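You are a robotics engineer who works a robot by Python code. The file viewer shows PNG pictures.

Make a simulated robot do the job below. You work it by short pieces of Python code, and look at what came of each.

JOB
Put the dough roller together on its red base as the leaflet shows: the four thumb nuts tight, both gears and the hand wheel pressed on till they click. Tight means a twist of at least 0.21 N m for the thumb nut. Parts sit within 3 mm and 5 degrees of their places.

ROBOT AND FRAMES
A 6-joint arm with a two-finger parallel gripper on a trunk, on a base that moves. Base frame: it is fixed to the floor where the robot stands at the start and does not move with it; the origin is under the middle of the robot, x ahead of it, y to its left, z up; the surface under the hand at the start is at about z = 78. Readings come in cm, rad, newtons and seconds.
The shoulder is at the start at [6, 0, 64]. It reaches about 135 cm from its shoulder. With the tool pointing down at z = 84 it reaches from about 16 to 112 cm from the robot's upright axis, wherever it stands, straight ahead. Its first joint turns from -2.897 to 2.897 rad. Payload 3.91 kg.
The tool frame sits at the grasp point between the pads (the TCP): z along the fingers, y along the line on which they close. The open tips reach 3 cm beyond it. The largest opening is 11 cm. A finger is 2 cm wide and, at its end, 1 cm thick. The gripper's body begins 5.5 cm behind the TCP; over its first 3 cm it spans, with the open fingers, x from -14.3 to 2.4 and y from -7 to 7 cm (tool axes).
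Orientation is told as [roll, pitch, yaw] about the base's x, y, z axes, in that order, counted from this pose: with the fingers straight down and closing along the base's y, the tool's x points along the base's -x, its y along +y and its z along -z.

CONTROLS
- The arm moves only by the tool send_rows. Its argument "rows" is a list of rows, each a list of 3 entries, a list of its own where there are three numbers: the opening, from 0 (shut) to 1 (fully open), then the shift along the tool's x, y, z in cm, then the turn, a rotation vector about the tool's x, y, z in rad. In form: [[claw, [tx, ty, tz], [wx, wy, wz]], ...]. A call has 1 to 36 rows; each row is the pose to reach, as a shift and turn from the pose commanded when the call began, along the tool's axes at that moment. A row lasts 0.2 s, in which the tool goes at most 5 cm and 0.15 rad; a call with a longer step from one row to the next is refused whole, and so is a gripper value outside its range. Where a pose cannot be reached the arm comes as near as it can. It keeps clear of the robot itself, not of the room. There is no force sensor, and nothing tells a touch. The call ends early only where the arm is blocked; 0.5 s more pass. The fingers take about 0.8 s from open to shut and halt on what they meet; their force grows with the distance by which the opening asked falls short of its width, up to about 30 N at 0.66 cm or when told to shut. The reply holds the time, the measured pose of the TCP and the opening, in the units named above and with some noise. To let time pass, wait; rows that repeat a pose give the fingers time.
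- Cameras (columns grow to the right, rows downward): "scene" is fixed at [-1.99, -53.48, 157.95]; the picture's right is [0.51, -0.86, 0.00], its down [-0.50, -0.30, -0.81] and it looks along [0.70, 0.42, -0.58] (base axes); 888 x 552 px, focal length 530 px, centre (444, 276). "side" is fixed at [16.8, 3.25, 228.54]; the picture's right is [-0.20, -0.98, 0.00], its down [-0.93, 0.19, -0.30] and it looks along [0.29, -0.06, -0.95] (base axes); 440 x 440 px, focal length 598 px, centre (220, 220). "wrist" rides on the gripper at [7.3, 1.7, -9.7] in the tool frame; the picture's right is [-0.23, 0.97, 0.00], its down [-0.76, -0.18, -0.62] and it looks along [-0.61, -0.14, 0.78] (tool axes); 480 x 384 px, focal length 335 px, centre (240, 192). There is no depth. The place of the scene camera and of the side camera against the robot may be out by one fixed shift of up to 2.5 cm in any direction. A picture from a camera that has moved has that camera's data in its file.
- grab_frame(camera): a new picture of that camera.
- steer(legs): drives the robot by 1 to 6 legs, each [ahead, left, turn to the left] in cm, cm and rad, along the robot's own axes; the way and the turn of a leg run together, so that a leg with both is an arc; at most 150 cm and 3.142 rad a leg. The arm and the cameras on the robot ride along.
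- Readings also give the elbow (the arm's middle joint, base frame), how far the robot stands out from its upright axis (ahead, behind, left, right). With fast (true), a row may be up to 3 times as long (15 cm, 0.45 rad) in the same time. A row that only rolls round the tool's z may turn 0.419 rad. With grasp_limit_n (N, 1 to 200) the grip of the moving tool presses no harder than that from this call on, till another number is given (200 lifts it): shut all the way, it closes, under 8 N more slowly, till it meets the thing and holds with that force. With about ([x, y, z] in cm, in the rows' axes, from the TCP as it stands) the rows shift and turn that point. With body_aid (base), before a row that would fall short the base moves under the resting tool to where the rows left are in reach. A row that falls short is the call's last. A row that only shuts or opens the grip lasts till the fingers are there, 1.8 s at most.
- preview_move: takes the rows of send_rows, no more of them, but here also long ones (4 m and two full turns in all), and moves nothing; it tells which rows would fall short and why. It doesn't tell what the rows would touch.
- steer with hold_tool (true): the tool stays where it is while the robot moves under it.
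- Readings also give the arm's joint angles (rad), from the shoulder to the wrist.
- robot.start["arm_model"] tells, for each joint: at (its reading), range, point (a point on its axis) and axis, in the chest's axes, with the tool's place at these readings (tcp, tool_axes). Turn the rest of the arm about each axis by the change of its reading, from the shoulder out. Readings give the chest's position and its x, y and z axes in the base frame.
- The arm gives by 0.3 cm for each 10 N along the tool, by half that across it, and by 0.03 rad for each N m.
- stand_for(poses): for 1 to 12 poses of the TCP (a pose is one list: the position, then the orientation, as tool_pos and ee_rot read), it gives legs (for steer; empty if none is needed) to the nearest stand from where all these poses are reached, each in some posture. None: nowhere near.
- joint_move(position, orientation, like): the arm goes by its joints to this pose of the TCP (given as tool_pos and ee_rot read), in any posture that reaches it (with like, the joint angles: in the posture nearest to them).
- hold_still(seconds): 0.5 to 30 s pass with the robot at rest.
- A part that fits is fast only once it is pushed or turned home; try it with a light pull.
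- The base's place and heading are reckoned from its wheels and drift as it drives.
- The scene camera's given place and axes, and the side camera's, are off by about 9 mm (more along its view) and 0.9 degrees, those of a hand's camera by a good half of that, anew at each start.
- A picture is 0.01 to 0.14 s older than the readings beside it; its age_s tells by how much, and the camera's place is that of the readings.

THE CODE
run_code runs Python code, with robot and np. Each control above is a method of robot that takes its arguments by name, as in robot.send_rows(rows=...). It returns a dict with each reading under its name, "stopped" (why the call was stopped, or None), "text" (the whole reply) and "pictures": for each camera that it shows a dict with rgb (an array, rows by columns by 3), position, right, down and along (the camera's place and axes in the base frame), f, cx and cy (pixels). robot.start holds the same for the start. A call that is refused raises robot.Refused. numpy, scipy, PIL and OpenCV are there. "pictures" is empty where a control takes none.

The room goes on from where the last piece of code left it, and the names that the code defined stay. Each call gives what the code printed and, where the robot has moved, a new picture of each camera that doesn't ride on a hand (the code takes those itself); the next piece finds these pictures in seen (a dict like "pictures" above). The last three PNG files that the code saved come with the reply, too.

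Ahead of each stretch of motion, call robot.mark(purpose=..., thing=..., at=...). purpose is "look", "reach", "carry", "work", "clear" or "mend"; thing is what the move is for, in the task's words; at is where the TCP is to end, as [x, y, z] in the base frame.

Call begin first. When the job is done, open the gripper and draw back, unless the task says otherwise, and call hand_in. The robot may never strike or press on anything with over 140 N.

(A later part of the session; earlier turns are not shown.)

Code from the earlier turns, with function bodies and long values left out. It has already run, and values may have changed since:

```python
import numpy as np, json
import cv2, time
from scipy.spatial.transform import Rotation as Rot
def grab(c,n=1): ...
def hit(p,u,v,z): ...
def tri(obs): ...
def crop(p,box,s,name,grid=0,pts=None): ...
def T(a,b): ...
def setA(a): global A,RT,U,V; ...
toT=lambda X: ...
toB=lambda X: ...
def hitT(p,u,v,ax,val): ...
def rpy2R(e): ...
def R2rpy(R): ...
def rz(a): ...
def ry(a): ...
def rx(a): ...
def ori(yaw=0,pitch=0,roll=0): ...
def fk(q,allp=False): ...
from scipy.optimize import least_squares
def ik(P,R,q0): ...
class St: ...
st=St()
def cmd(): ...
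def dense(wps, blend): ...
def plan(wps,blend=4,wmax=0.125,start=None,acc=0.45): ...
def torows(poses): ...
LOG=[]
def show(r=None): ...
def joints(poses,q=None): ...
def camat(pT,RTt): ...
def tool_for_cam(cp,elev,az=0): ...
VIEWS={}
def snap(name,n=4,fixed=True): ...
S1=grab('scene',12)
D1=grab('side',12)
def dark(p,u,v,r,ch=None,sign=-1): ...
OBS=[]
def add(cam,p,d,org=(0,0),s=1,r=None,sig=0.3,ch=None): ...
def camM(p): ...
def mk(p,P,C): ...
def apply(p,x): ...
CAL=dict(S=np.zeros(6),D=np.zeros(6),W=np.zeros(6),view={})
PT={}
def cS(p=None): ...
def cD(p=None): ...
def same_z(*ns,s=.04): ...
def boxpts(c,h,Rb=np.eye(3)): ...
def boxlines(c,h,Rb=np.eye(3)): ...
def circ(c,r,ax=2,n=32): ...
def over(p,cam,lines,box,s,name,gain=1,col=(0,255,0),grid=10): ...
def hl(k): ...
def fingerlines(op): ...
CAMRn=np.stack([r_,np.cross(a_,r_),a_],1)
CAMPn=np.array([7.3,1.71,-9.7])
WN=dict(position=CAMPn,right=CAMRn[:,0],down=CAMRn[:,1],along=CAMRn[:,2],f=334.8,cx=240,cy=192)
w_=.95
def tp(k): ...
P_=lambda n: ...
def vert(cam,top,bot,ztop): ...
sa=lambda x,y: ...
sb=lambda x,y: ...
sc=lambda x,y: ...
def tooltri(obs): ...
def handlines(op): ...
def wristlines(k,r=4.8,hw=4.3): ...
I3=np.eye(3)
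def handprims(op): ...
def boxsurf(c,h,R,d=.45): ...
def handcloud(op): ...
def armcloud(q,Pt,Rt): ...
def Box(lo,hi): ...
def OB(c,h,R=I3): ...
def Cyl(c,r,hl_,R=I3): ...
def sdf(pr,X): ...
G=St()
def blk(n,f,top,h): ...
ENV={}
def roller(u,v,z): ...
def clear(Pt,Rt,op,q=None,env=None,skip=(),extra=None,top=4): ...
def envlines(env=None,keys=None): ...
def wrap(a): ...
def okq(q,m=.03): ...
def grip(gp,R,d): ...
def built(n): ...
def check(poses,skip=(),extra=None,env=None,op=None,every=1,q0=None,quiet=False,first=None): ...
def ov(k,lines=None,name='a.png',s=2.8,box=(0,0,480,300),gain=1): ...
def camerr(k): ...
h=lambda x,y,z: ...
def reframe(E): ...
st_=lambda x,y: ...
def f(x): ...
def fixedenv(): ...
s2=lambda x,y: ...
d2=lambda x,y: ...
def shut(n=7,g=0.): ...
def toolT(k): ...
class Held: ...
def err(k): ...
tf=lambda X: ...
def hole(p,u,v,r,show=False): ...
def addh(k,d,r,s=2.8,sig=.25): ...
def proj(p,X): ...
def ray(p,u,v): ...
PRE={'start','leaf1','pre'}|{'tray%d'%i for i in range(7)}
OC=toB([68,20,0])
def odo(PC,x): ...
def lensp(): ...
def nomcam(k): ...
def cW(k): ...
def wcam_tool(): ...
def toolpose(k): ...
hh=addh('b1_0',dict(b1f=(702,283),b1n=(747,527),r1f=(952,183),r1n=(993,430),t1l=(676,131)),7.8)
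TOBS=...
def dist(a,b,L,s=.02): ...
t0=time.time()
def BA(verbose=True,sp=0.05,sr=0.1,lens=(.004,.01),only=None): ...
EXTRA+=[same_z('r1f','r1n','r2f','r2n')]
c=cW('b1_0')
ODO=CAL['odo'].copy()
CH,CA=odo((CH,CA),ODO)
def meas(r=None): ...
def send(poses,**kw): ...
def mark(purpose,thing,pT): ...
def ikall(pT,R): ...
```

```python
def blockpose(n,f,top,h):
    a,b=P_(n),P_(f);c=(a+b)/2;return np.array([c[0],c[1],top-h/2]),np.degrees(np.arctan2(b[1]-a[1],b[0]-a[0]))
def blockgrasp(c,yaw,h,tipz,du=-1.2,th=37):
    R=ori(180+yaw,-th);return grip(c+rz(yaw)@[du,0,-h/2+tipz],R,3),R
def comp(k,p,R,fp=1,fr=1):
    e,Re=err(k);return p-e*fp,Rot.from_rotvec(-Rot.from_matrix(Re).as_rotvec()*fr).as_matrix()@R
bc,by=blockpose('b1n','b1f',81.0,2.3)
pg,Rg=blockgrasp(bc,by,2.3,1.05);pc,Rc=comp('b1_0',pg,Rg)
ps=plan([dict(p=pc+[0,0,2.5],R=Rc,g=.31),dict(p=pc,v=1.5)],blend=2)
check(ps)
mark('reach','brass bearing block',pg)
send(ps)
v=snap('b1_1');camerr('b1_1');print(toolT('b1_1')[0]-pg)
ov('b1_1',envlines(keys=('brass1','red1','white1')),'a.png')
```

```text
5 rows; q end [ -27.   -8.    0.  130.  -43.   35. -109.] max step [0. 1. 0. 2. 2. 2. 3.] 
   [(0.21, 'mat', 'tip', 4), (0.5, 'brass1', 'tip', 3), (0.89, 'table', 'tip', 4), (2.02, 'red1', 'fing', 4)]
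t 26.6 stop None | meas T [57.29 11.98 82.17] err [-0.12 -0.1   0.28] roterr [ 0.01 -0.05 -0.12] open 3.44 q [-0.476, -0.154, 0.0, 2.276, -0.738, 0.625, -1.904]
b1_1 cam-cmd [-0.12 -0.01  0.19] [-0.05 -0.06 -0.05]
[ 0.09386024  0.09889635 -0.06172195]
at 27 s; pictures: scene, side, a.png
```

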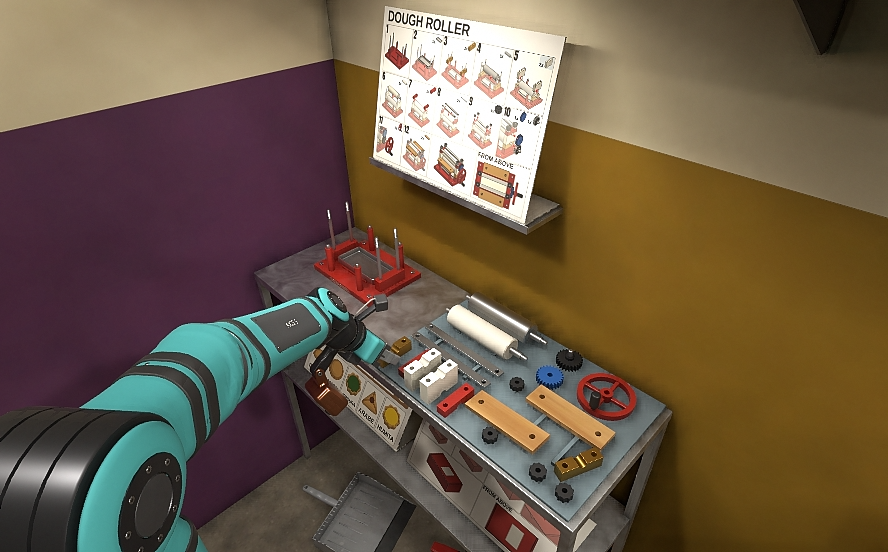

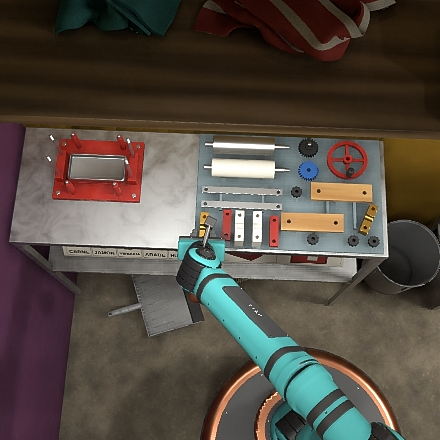

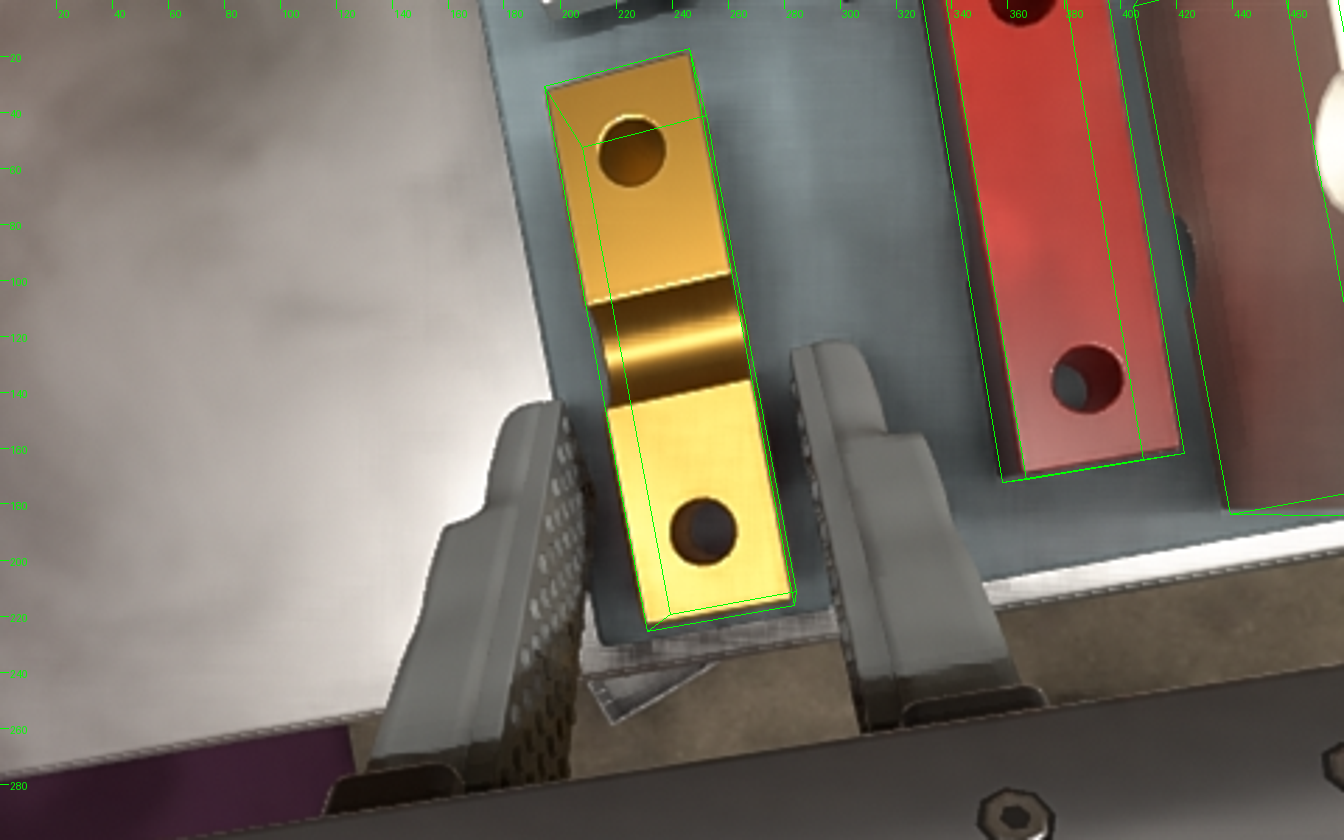

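```python
addh('b1_1',dict(b1f=(631,151),b1n=(703,530),r1n=(1087,378)),12.3)
shut(7.5)
v=snap('b1_2');camerr('b1_2')
def holes_in_tool(k,guess,r,ztop_pt,n_tool):
    # rays through the two holes, cut with the plane of the block's top (tool frame)
    c=wcam_tool();out=[]
    for a,b in guess:
        u,v_,rr,e=hole(VIEWS[k]['w'],a,b,r);o,d=ray(c,u,v_);out.append((o+d*((ztop_pt-o)@n_tool)/(d@n_tool),u,v_,rr))
    return out
def blockheld(k,c,yaw,h,r=12.3):
    Hh=Held(k,c,rz(yaw),boxsurf((0,0,0),np.array([4,1.07,h/2]),I3));Hh.h=h;Hh.c[1]=0;refit(Hh,k,r);return Hh
def refit(Hh,k,r=12.3):
    n=Hh.R[:,2];top=Hh.c+n*Hh.h/2;g=proj(wcam_tool(),[top+Hh.R[:,0]*s*2.8 for s in(-1,1)])
    o=holes_in_tool(k,g,r,top,n);a,b=o[0][0],o[1][0];ex=(b-a)/np.linalg.norm(b-a)
    new=(a+b)/2-n*Hh.h/2;print('holes px',np.round([x[1:] for x in o],2).tolist(),'spacing',np.linalg.norm(b-a).round(3),'shift',(new-Hh.c).round(2),'centre',new.round(2),'axis',ex.round(4))
    Hh.c=new;Hh.R=np.stack([ex,np.cross(n,ex),n],1)
H=blockheld('b1_2',bc,by,2.3);del ENV['brass1']
pf,Rf=H.tool((G.cu,G.cv-9.5,95.1+1.15));p0=cmd()[0]
ps=plan([dict(p=p0+[0,0,7],v=3),dict(p=pf+[-3,-7,.5],R=Rf),dict(p=pf+[0,-3.8,0],v=3)],blend=[5,4])
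check(ps,extra=H.cloud,op=2.15)
mark('carry','brass bearing block',H.tool((G.cu,G.cv-9.5,G.ped+1.15))[0])
send(ps,grasp_limit_n=200)
v=snap('b1_3');camerr('b1_3');refit(H,'b1_3')
ov('b1_3',envlines(keys=('studs','pegs','ped','plate','trayB')),'a.png');ov('b1_3',None,'b.png')
```

```text
b1f [ 0.   -0.13 12.61  0.14]; b1n [ 0.09  0.67 12.17  0.05]; r1n [ 0.06  0.66 12.58  0.08]; 
t 27.9 stop None | meas T [57.29 11.94 82.13] err [-0.12 -0.14  0.24] roterr [-0.08  0.18 -0.13] open 2.2 q [-0.476, -0.154, 0.0, 2.276, -0.733, 0.63, -1.911]
b1_2 cam-cmd [-0.04 -0.11  0.09] [-0.17  0.17 -0.14]
holes px [[248.79, 190.39, 12.21], [223.08, 53.73, 12.62]] spacing 5.576 shift [ 0.07 -0.    0.05] centre [ 1.04 -0.    3.46] axis [ 0.7972 -0.0032  0.6038]
10 rows; q end [ -29.    7.    0.   95.  -31.   52. -124.] max step [0. 3. 0. 5. 3. 3. 3.] 
   [(0.84, 'mat', 'held', 0), (1.52, 'table', 'held', 0), (1.84, 'tie1', 'held', 0), (1.99, 'studs', 'tip', 9), (2.72, 'red1', 'tip', 0), (3.18, 'shelf', 'cam', 9), (3.72, 'leaflet', 'cam', 9)]
t 30.5 stop None | meas T [72.5  27.47 98.59] err [-0.18 -0.11  0.21] roterr [0.13 0.47 0.09] open 2.2 q [-0.504, 0.117, 0.0, 1.667, -0.525, 0.916, -2.178]
b1_3 cam-cmd [-0.09 -0.01  0.17] [0.08 0.37 0.21]
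holes px [[248.2, 187.79, 12.79], [222.96, 53.55, 12.73]] spacing 5.477 shift [ 0.05 -0.    0.03] centre [ 1.09 -0.01  3.5 ] axis [ 0.7972 -0.003   0.6038]
at 31 s; pictures: scene, side, a.png, b.png
```

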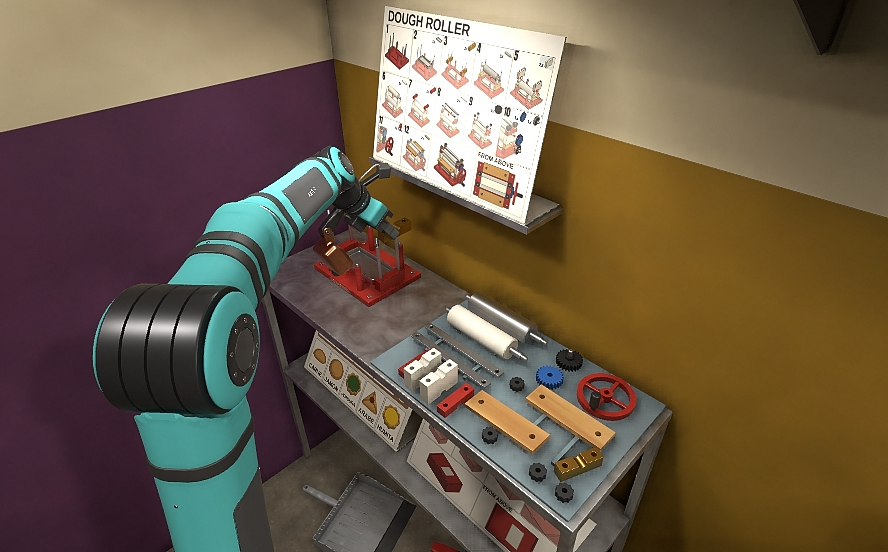

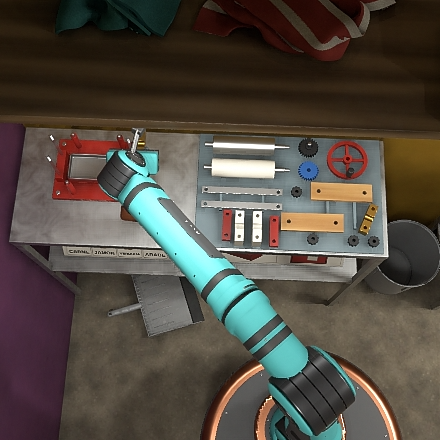

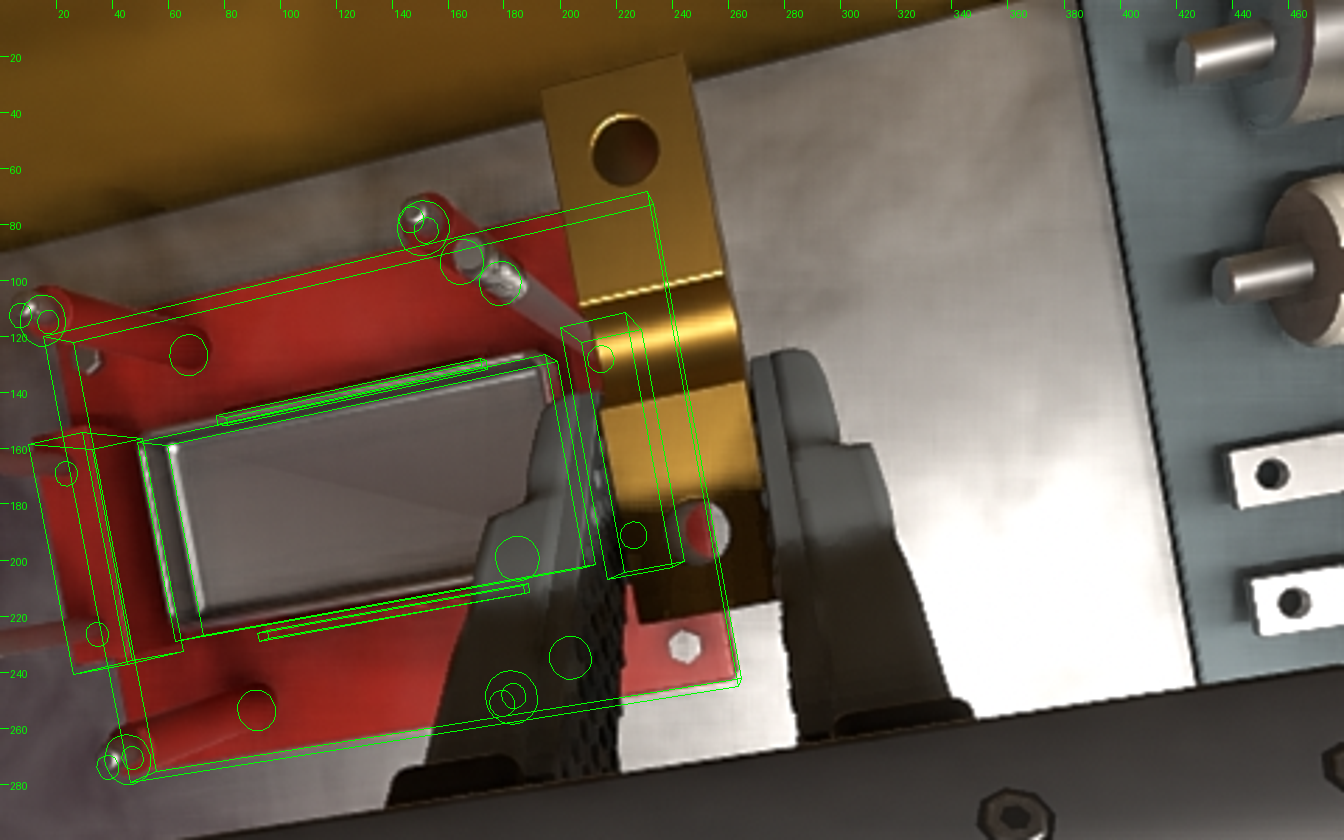

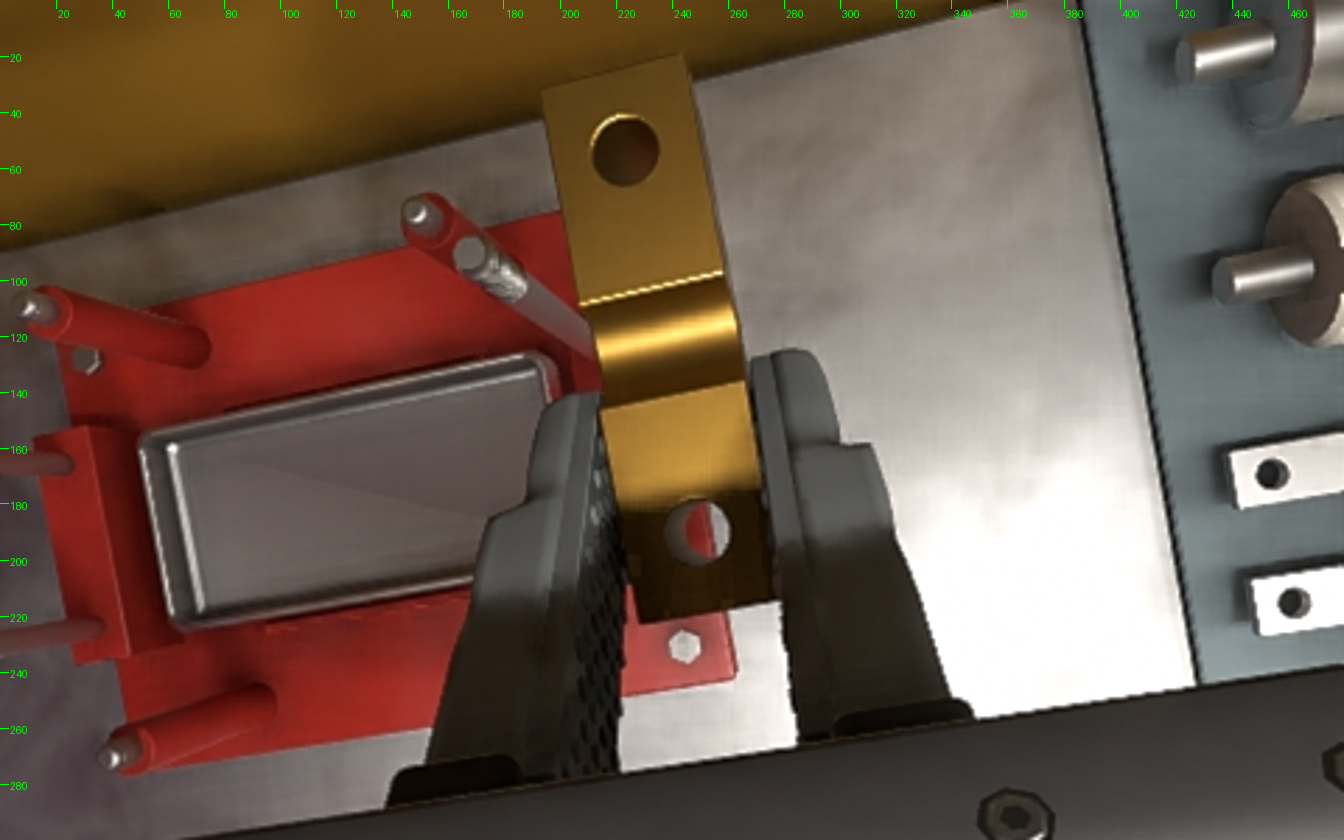

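```python
H=blockheld('b1_2',bc,by,2.3)
add('b1_3',None,dict(stFR=(469,254),pFR=(416,211),pFL=(27,308),pNL=(111,759),sNR=(684,647),sFL=(86,359)),s=2.8,sig=.5)
addh('b1_3',dict(t1l=(1293,602),t2l=(1271,472)),5.8,sig=.4)
BP={}
for pre,(a,b) in dict(st=(2.8,9.5),p=(6.6,6.0),s=(7,10)).items():
    for n,(i,j) in dict(NR=(-1,-1),NL=(-1,1),FR=(1,-1),FL=(1,1)).items(): BP[pre+n]=(a*i,b*j)
def basefit(D_):
    X=np.array([D_[n][:2] for n in BP]);M=np.array(list(BP.values()));c=X.mean(0);Y=X-c
    a=np.arctan2((M[:,0]*Y[:,1]-M[:,1]*Y[:,0]).sum(),(M*Y).sum());R=np.array([[np.cos(a),-np.sin(a)],[np.sin(a),np.cos(a)]])
    return c,np.degrees(a),Y-M@R.T
EXTRA+=[lambda D_,c:basefit(D_)[2].ravel()/.02]
EXTRA+=[dist(a+'n',a+'f',5.6) for a in('b1','b2','w1','w2','r1','r2')]+[dist('t1l','t1r',19.0),dist('t2l','t2r',19.0),dist('o1l','o1r',12.0),dist('o2l','o2r',12.0)]
BA()
def report():
    c,a,e=basefit({n:P_(n) for n in PT});print('base',c.round(3),'yaw',round(a,2),'z stud',P_('stFR')[2].round(2),'peg',P_('pFR')[2].round(2),'screw',P_('sFR')[2].round(2),CAL['sd']['stFR'].round(2));return c,a
report()
c=cW('b1_3');print('wall',[hitT(c,x/2.8,y/2.8,2,78.0).round(2) for x,y in[(0,250),(540,119),(1000,0)]],'mat',[hitT(c,x/2.8,y/2.8,2,78.68).round(2) for x,y in[(1083,0),(1197,680)]])
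crop(VIEWS['b1_3']['w'],(135,60,215,130),14,'a.png',10)
```

```text
holes px [[248.79, 190.39, 12.21], [223.08, 53.73, 12.62]] spacing 5.576 shift [ 0.07 -0.    0.05] centre [ 1.04 -0.    3.46] axis [ 0.7972 -0.0032  0.6038]
t1l [0.65 0.44 5.68 0.05]; t2l [0.6  0.92 5.7  0.06]; 
its 4 cost 148.3 dof 259
S [ 0.75  0.88  0.49 -0.03 -0.8   0.1 ] D [ 0.34  0.14  0.79  0.32  0.07 -0.45] 
W [-0.212 -0.199 -0.177  0.377 -0.106  0.053] sd [0.03 0.03 0.06 0.11 0.1  0.09] odo [ 0.18 -0.06  0.  ] [0.07 0.07 0.12] lens [-0.0038 -0.0004] [0.0026 0.0033]
{'b1_0': [-0.01, -0.03, 0.01, 0.04, -0.02, 0.06], 'b1_1': [-0.0, -0.02, -0.02, 0.02, 0.01, -0.01], 'b1_3': [0.01, 0.04, -0.01, -0.05, 0.02, 0.0], 'leaf1': [-0.01, -0.05, -0.01, 0.11, -0.01, 0.03], 'start': [0.02, 0.01, -0.02, -0.01, 0.04, -0.02], 'tray0': [-0.01, 0.01, -0.02, -0.03, -0.04, 0.04]}
out S o1l [-0.58 -1.63]
tool res max [0.4 1.3 0.3 0.2 1.3 1.2 1.3 0.4 0.8 0.6 1.3 0.7 1.3 0.6 1.7 0.6 1.  1.4]
base [75.578 40.831] yaw -0.04 z stud 93.86 peg 86.71 screw 79.63 [0.07 0.07 0.09]
wall [array([88.01, 54.91, 78.  ]), array([87.8 , 32.79, 78.  ]), array([87.89, 16.75, 78.  ])] mat [array([86.93, 14.44, 78.68]), array([64.68, 14.61, 78.68])]
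at 31 s; pictures: a.png
```

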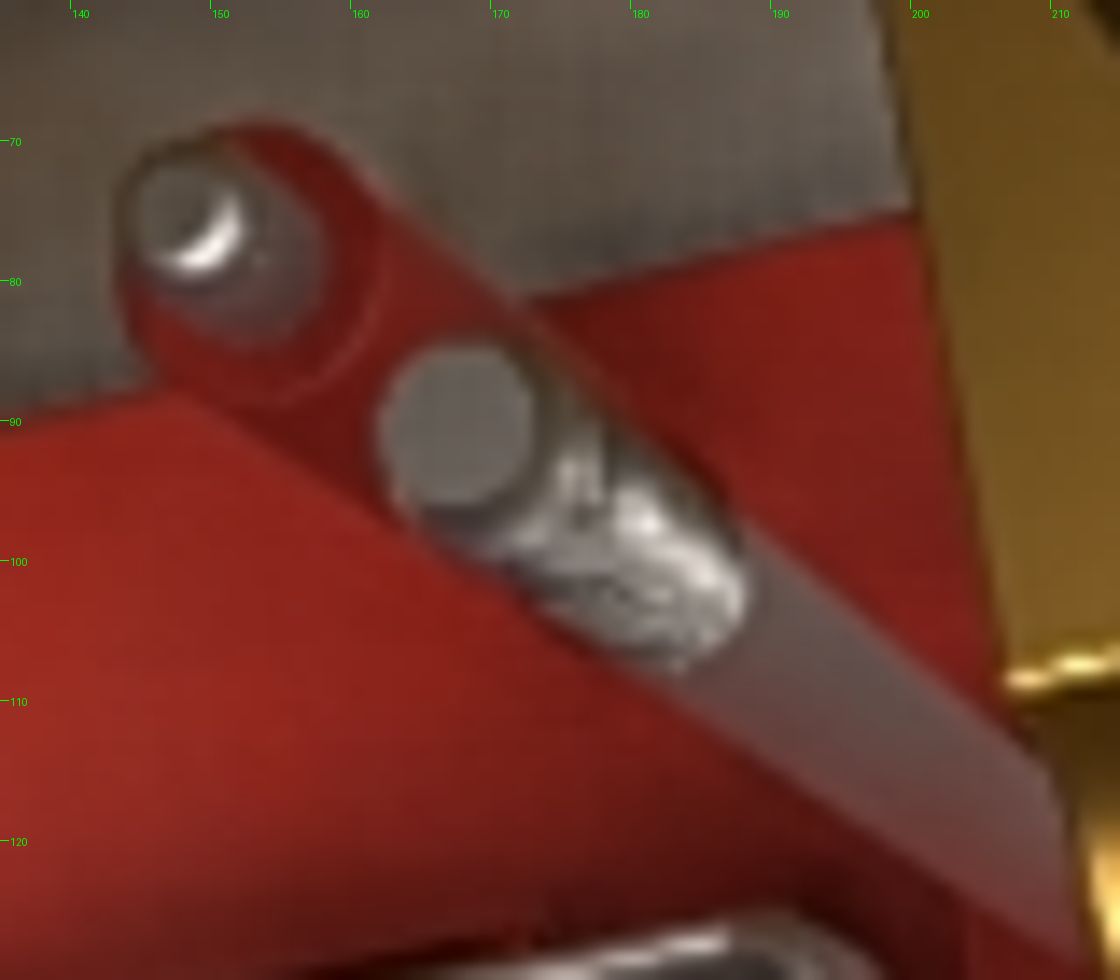

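```python
G.cu,G.cv=75.58,40.83;G.wall=87.8
def refix():
    fixedenv();ENV['plate'][1:]=[OB((G.cu+s*3.95,G.cv,79.7),(.15,5,.3)) for s in(-1,1)]
    ENV['studs']=[Cyl((G.cu+a*2.8,G.cv+s*9.5,87.95),.4,6) for a in(-1,1) for s in(-1,1)]
    ENV['mat']=[Box((55.8,-34.6,G.tab),(88,14.6,G.mat))]
refix()
H=blockheld('b1_2',bc,by,2.3)
pf,Rf=H.tool((G.cu,G.cv-9.5,94.3+1.15));pc,Rc=comp('b1_3',pf,Rf);camerr('b1_3')
ps=plan([dict(p=pc+[0,-.5,.6],R=Rc,v=2),dict(p=pc,v=1)],blend=.6);check(ps,extra=H.cloud,op=2.15)
send(ps)
v=snap('b1_4');camerr('b1_4');print(H.world('b1_4')[0],np.degrees(Rot.from_matrix(H.world('b1_4')[1]).as_rotvec()).round(2))
def studcircles(z=93.87,r=.29): return [toB(circ((G.cu+a*2.8,G.cv+s*9.5,z),r)) for a in(-1,1) for s in(-1,1)]
def heldholes(k,Hh,L=2.8,ax=0,r=.5):
    c,R=Hh.world(k);return [toB(circ(c+R[:,ax]*s*L+R[:,2]*t*Hh.h/2,r,R[:,2])) for s in(-1,1) for t in(-1,1)]
ov('b1_4',studcircles()+heldholes('b1_4',H),'a.png',s=7,box=(170,20,330,230),gain=1.5)
ov('b1_4',None,'b.png',s=20,box=(225,165,275,215),gain=1.7)
```

```text
holes px [[248.79, 190.39, 12.21], [223.08, 53.73, 12.62]] spacing 5.579 shift [-0. -0. -0.] centre [ 1.05 -0.    3.46] axis [ 0.7972 -0.0021  0.6038]
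b1_3 cam-cmd [-0.3   0.03  0.18] [0.07 0.42 0.43]
4 rows; q end [ -31.   10.    0.   93.  -33.   53. -121.] max step [1. 1. 0. 1. 1. 0. 1.] 
   [(0.17, 'studs', 'held', 3), (2.97, 'shelf', 'cam', 2), (3.5, 'leaflet', 'cam', 2)]
t 31.8 stop None | meas T [72.67 31.1  97.44] err [-0.28 -0.2   0.04] roterr [-0.07  0.15  0.07] open 2.2 q [-0.546, 0.164, 0.0, 1.63, -0.565, 0.93, -2.114]
b1_4 cam-cmd [-0.38 -0.01  0.22] [-0.16  0.21  0.25]
[75.50326308 31.26585181 95.49399125] [-0.23 -0.21 -0.17]
at 32 s; pictures: scene, side, a.png, b.png
```

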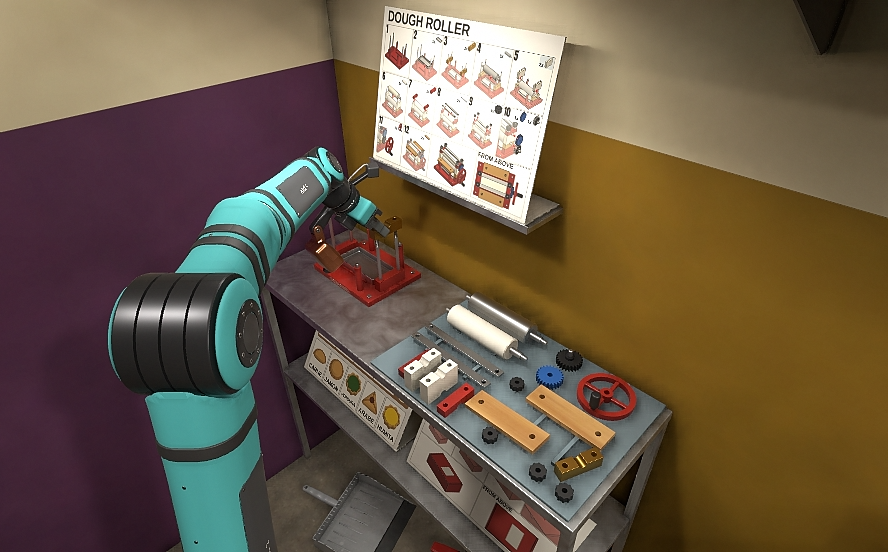

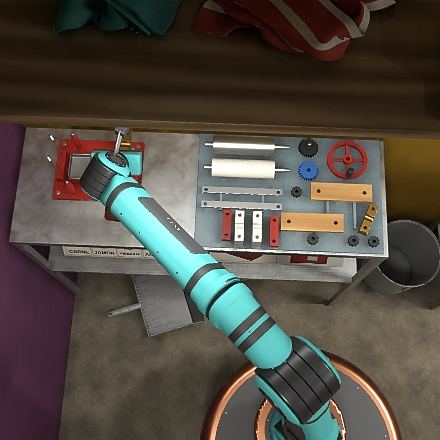

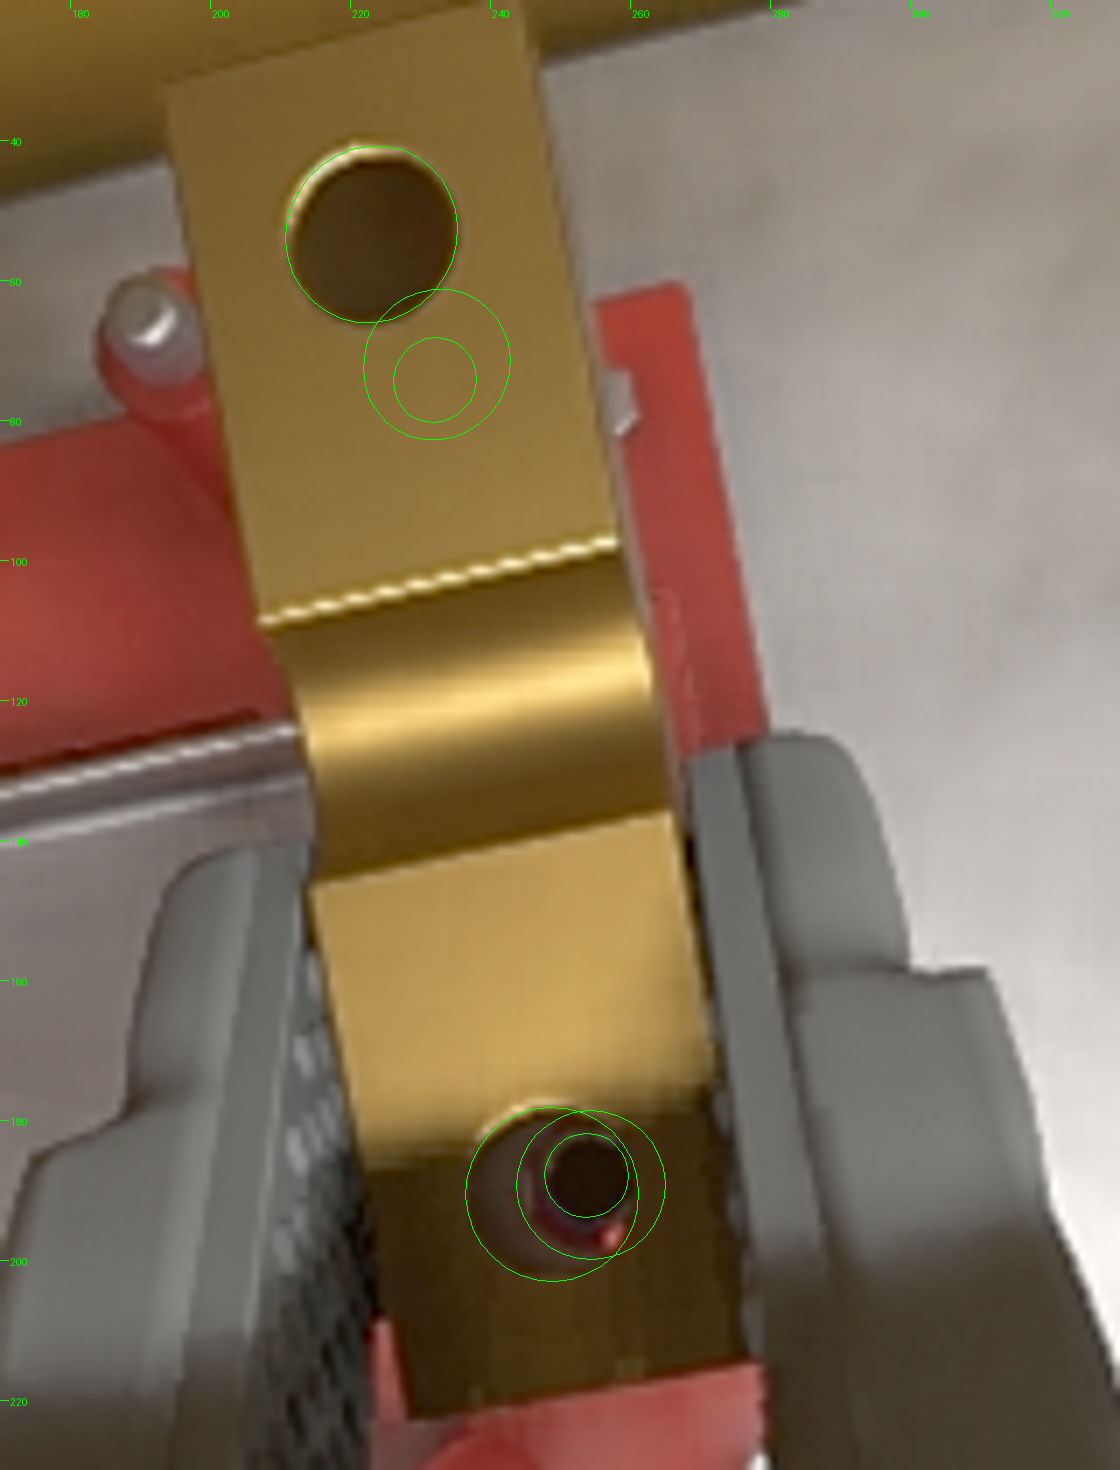

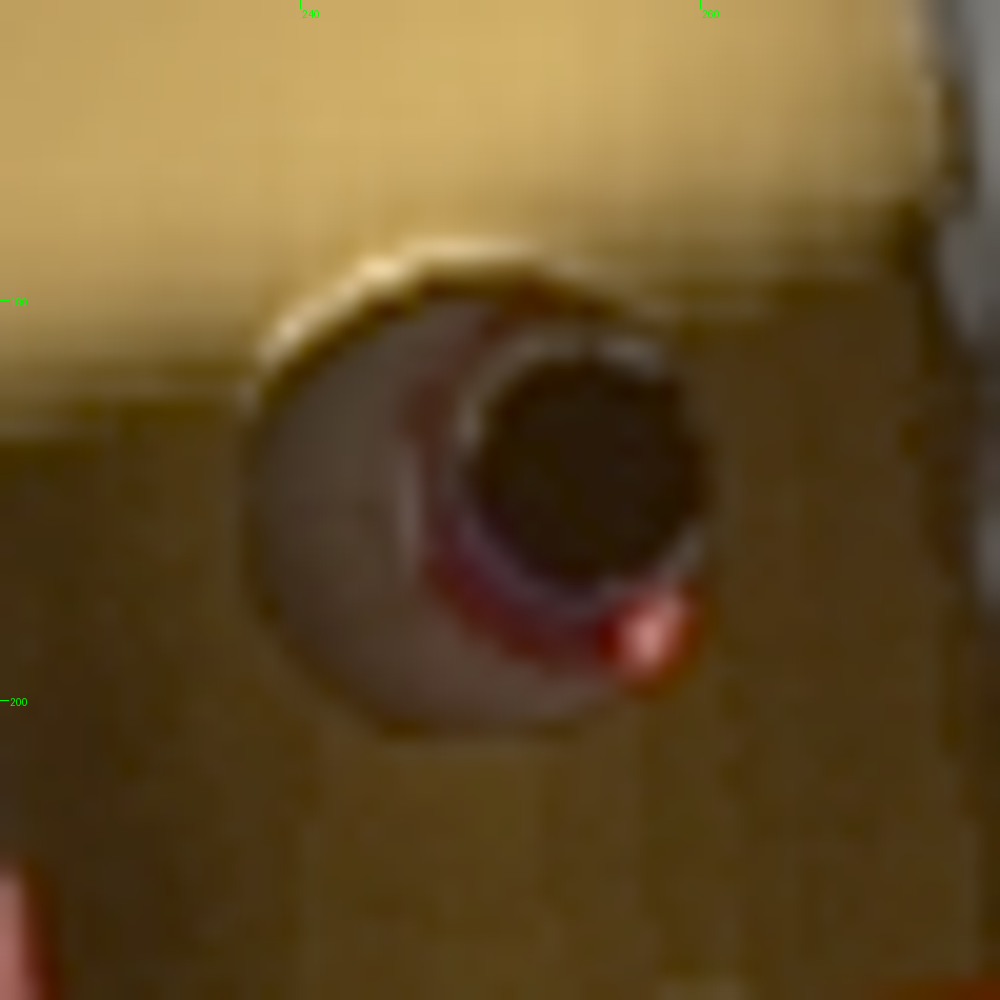

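```python
add('b1_4',None,dict(stNR=(254.2,188.5)),sig=.4)
c_,R_=H.world('b1_4');p0,Rc=cmd()
d=np.array([G.cu-.02-c_[0],G.cv-9.5-.02-c_[1],0])
ps=plan([dict(p=p0+d+[0,0,-1.6],v=.7),dict(p=p0+d+[0,0,G.ped+1.15+1.2-c_[2]],v=2.5),dict(p=p0+d+[0,0,G.ped+1.15-.1-c_[2]],v=.8)],blend=0.01)
check(ps,op=2.15)
send(ps)
v=snap('b1_5');camerr('b1_5');print(H.world('b1_5')[0],np.degrees(Rot.from_matrix(H.world('b1_5')[1]).as_rotvec()).round(2))
ov('b1_5',studcircles()+envlines(keys=('ped','plate','pegs'))+heldholes('b1_5',H),'a.png',gain=1.3)
crop(v['s'],(320,200,440,320),9,'b.png',10)
```

```text
9 rows; q end [ -31.   13.    0.  102.  -39.   43. -111.] max step [0. 1. 0. 2. 1. 2. 2.] 
   [(0.02, 'ped', 'tip', 8), (0.66, 'studs', 'tip', 2), (1.19, 'pegs', 'fing', 8), (1.26, 'trayB', 'tip', 8), (2.7, 'table', 'copper', 8), (2.82, 'plate', 'tip', 8), (2.9, 'shelf', 'cam', 2), (3.43, 'leaflet', 'cam', 2)]
t 33.9 stop None | meas T [72.73 31.21 85.76] err [-0.28 -0.14  0.53] roterr [0.02 0.09 0.03] open 2.2 q [-0.546, 0.215, 0.0, 1.787, -0.674, 0.759, -1.951]
b1_5 cam-cmd [-0.45  0.02  0.47] [0.02 0.13 0.28]
[75.49430597 31.34741911 83.58372033] [-0.05 -0.29 -0.15]
at 34 s; pictures: scene, side, a.png, b.png
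```

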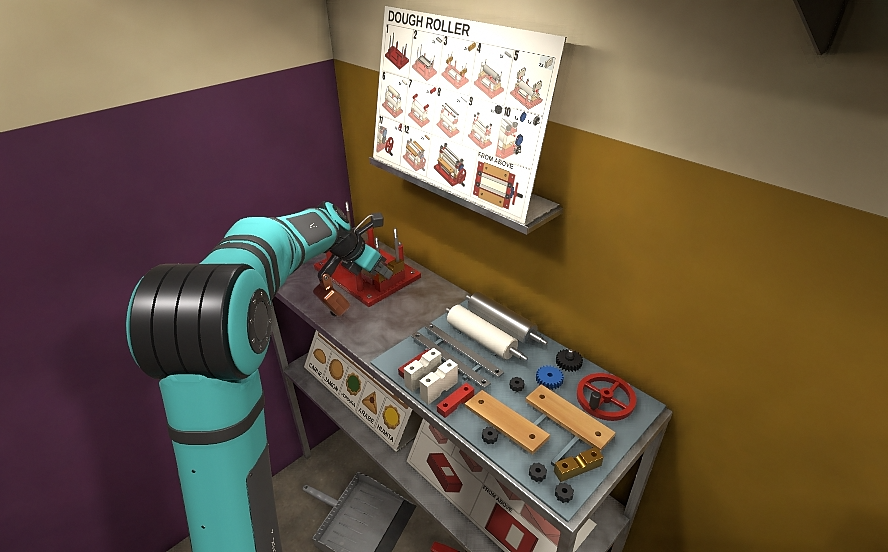

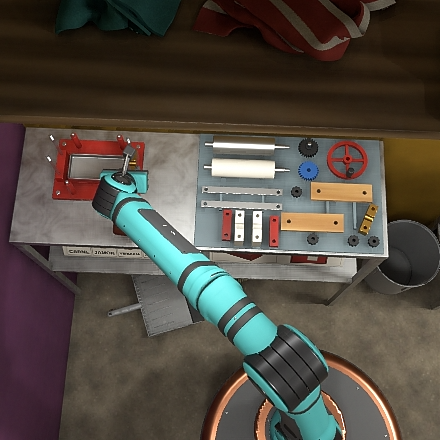

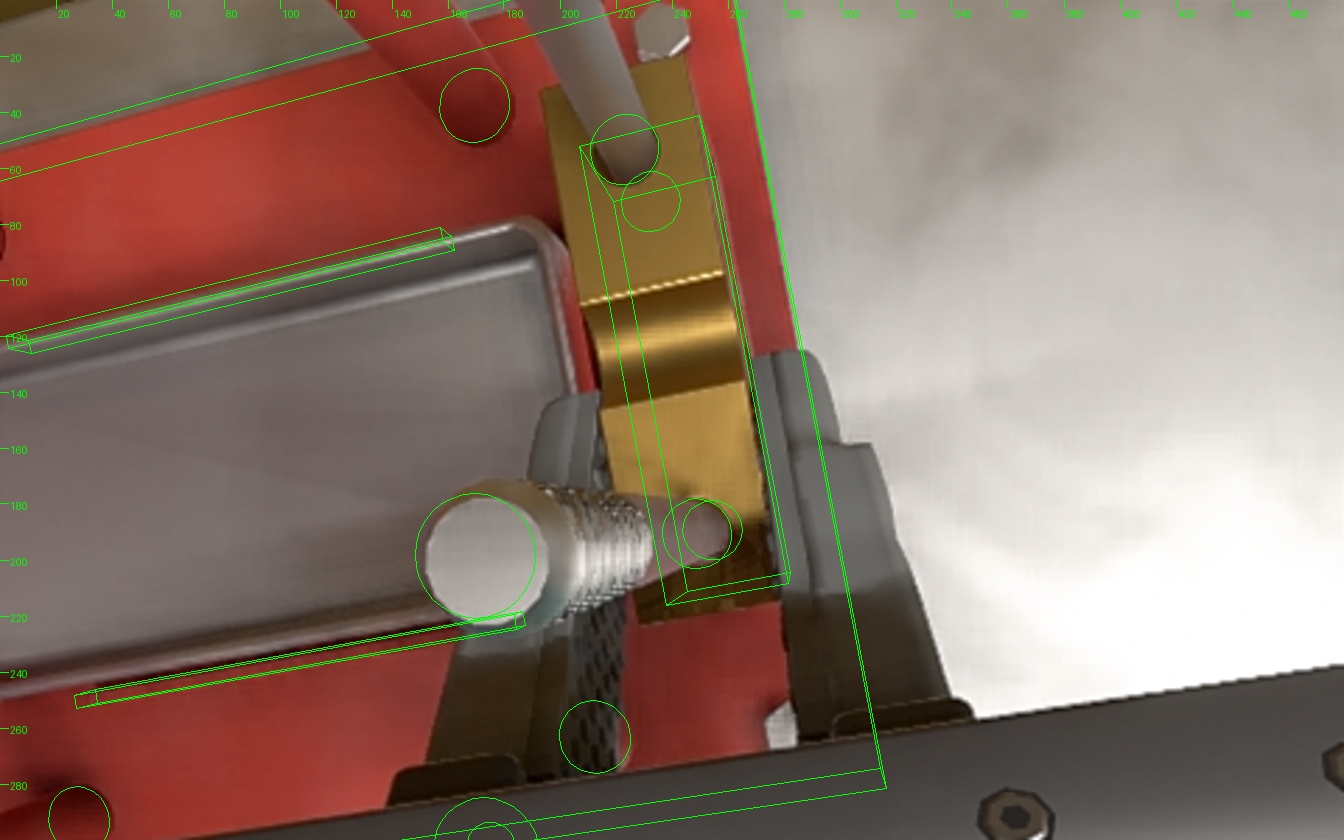

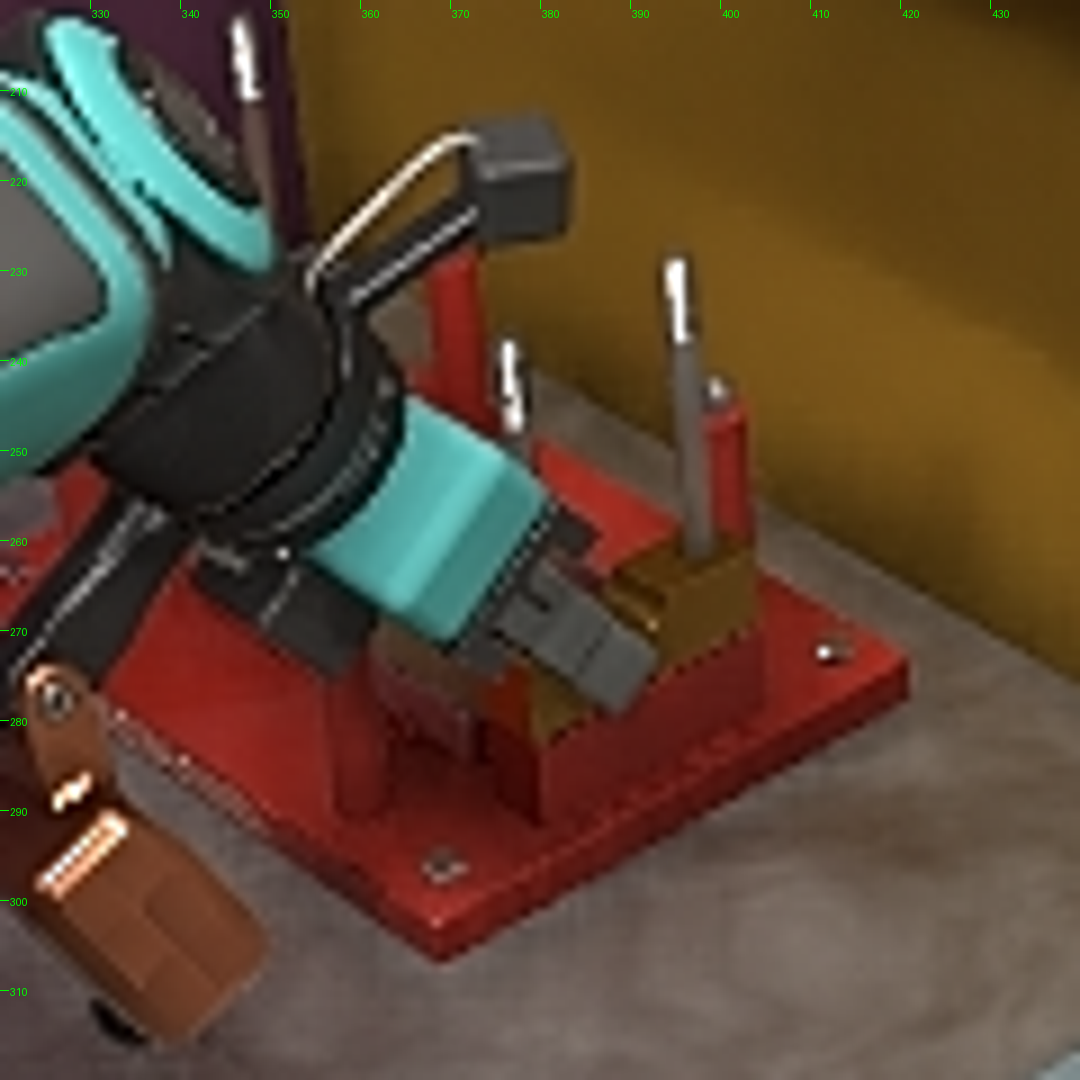

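```python
u,v_,rr,e=hole(v['w'],488/2.8,561/2.8,22);print(u,v_,rr,e)
add('b1_5',None,dict(stNR=(u,v_)),sig=1.)
ENV['brassR']=[OB((G.cu,G.cv-9.5,83.58),(4,1.07,1.15))]
def release(g,thing,at=None):
    p,R=cmd();mark('clear',thing,at if at is not None else p);return send([(p,R,g)])
p0,Rc=cmd()
release(.28,'brass bearing block',p0-7*Rc[:,2])
bc,by=blockpose('b2n','b2f',81.0,2.3);pg,Rg=blockgrasp(bc,by,2.3,1.05);ENV['brass2']=[blk('b2n','b2f',81.,2.3)]
ps=plan([dict(p=p0-8*Rc[:,2],v=3),dict(p=(62,10,93),g=.31),dict(p=pg+[0,0,7],R=Rg)],blend=[4,15]);check(ps)
mark('reach','second brass bearing block',pg)
send(ps)
v=snap('b2_0');camerr('b2_0')
ov('b2_0',envlines(keys=('brass2','nutA','nutB','board1','board2')),'a.png')
crop(v['s'],(320,200,440,320),9,'b.png',10)
```

```text
174.23430829082508 200.57478031422536 22.4163010381219 0.19365429583972565
t 34.6 stop None | meas T [72.76 31.44 85.19] err [-0.25  0.1  -0.04] roterr [ 0.02  0.2  -0.03] open 3.09 q [-0.546, 0.218, 0.0, 1.791, -0.677, 0.754, -1.944]
19 rows; q end [  24.  -16.    0.  129.  -14.   32. -158.] max step [5. 3. 0. 4. 3. 2. 4.] 
   [(0.46, 'brassR', 'tip', 0), (0.86, 'ped', 'tip', 0), (0.91, 'studs', 'tip', 2), (0.96, 'pegs', 'fing', 0), (2.0, 'trayB', 'tip', 0), (3.44, 'table', 'copper', 0)]
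t 39.7 stop None | meas T [ 61.37 -29.48  89.3 ] err [-0.09 -0.16  0.15] roterr [0.13 0.3  0.21] open 3.4 q [0.426, -0.288, 0.0, 2.243, -0.223, 0.565, -2.789]
b2_0 cam-cmd [ 0.02 -0.16  0.18] [0.03 0.18 0.39]
at 40 s; pictures: scene, side, a.png, b.png
```

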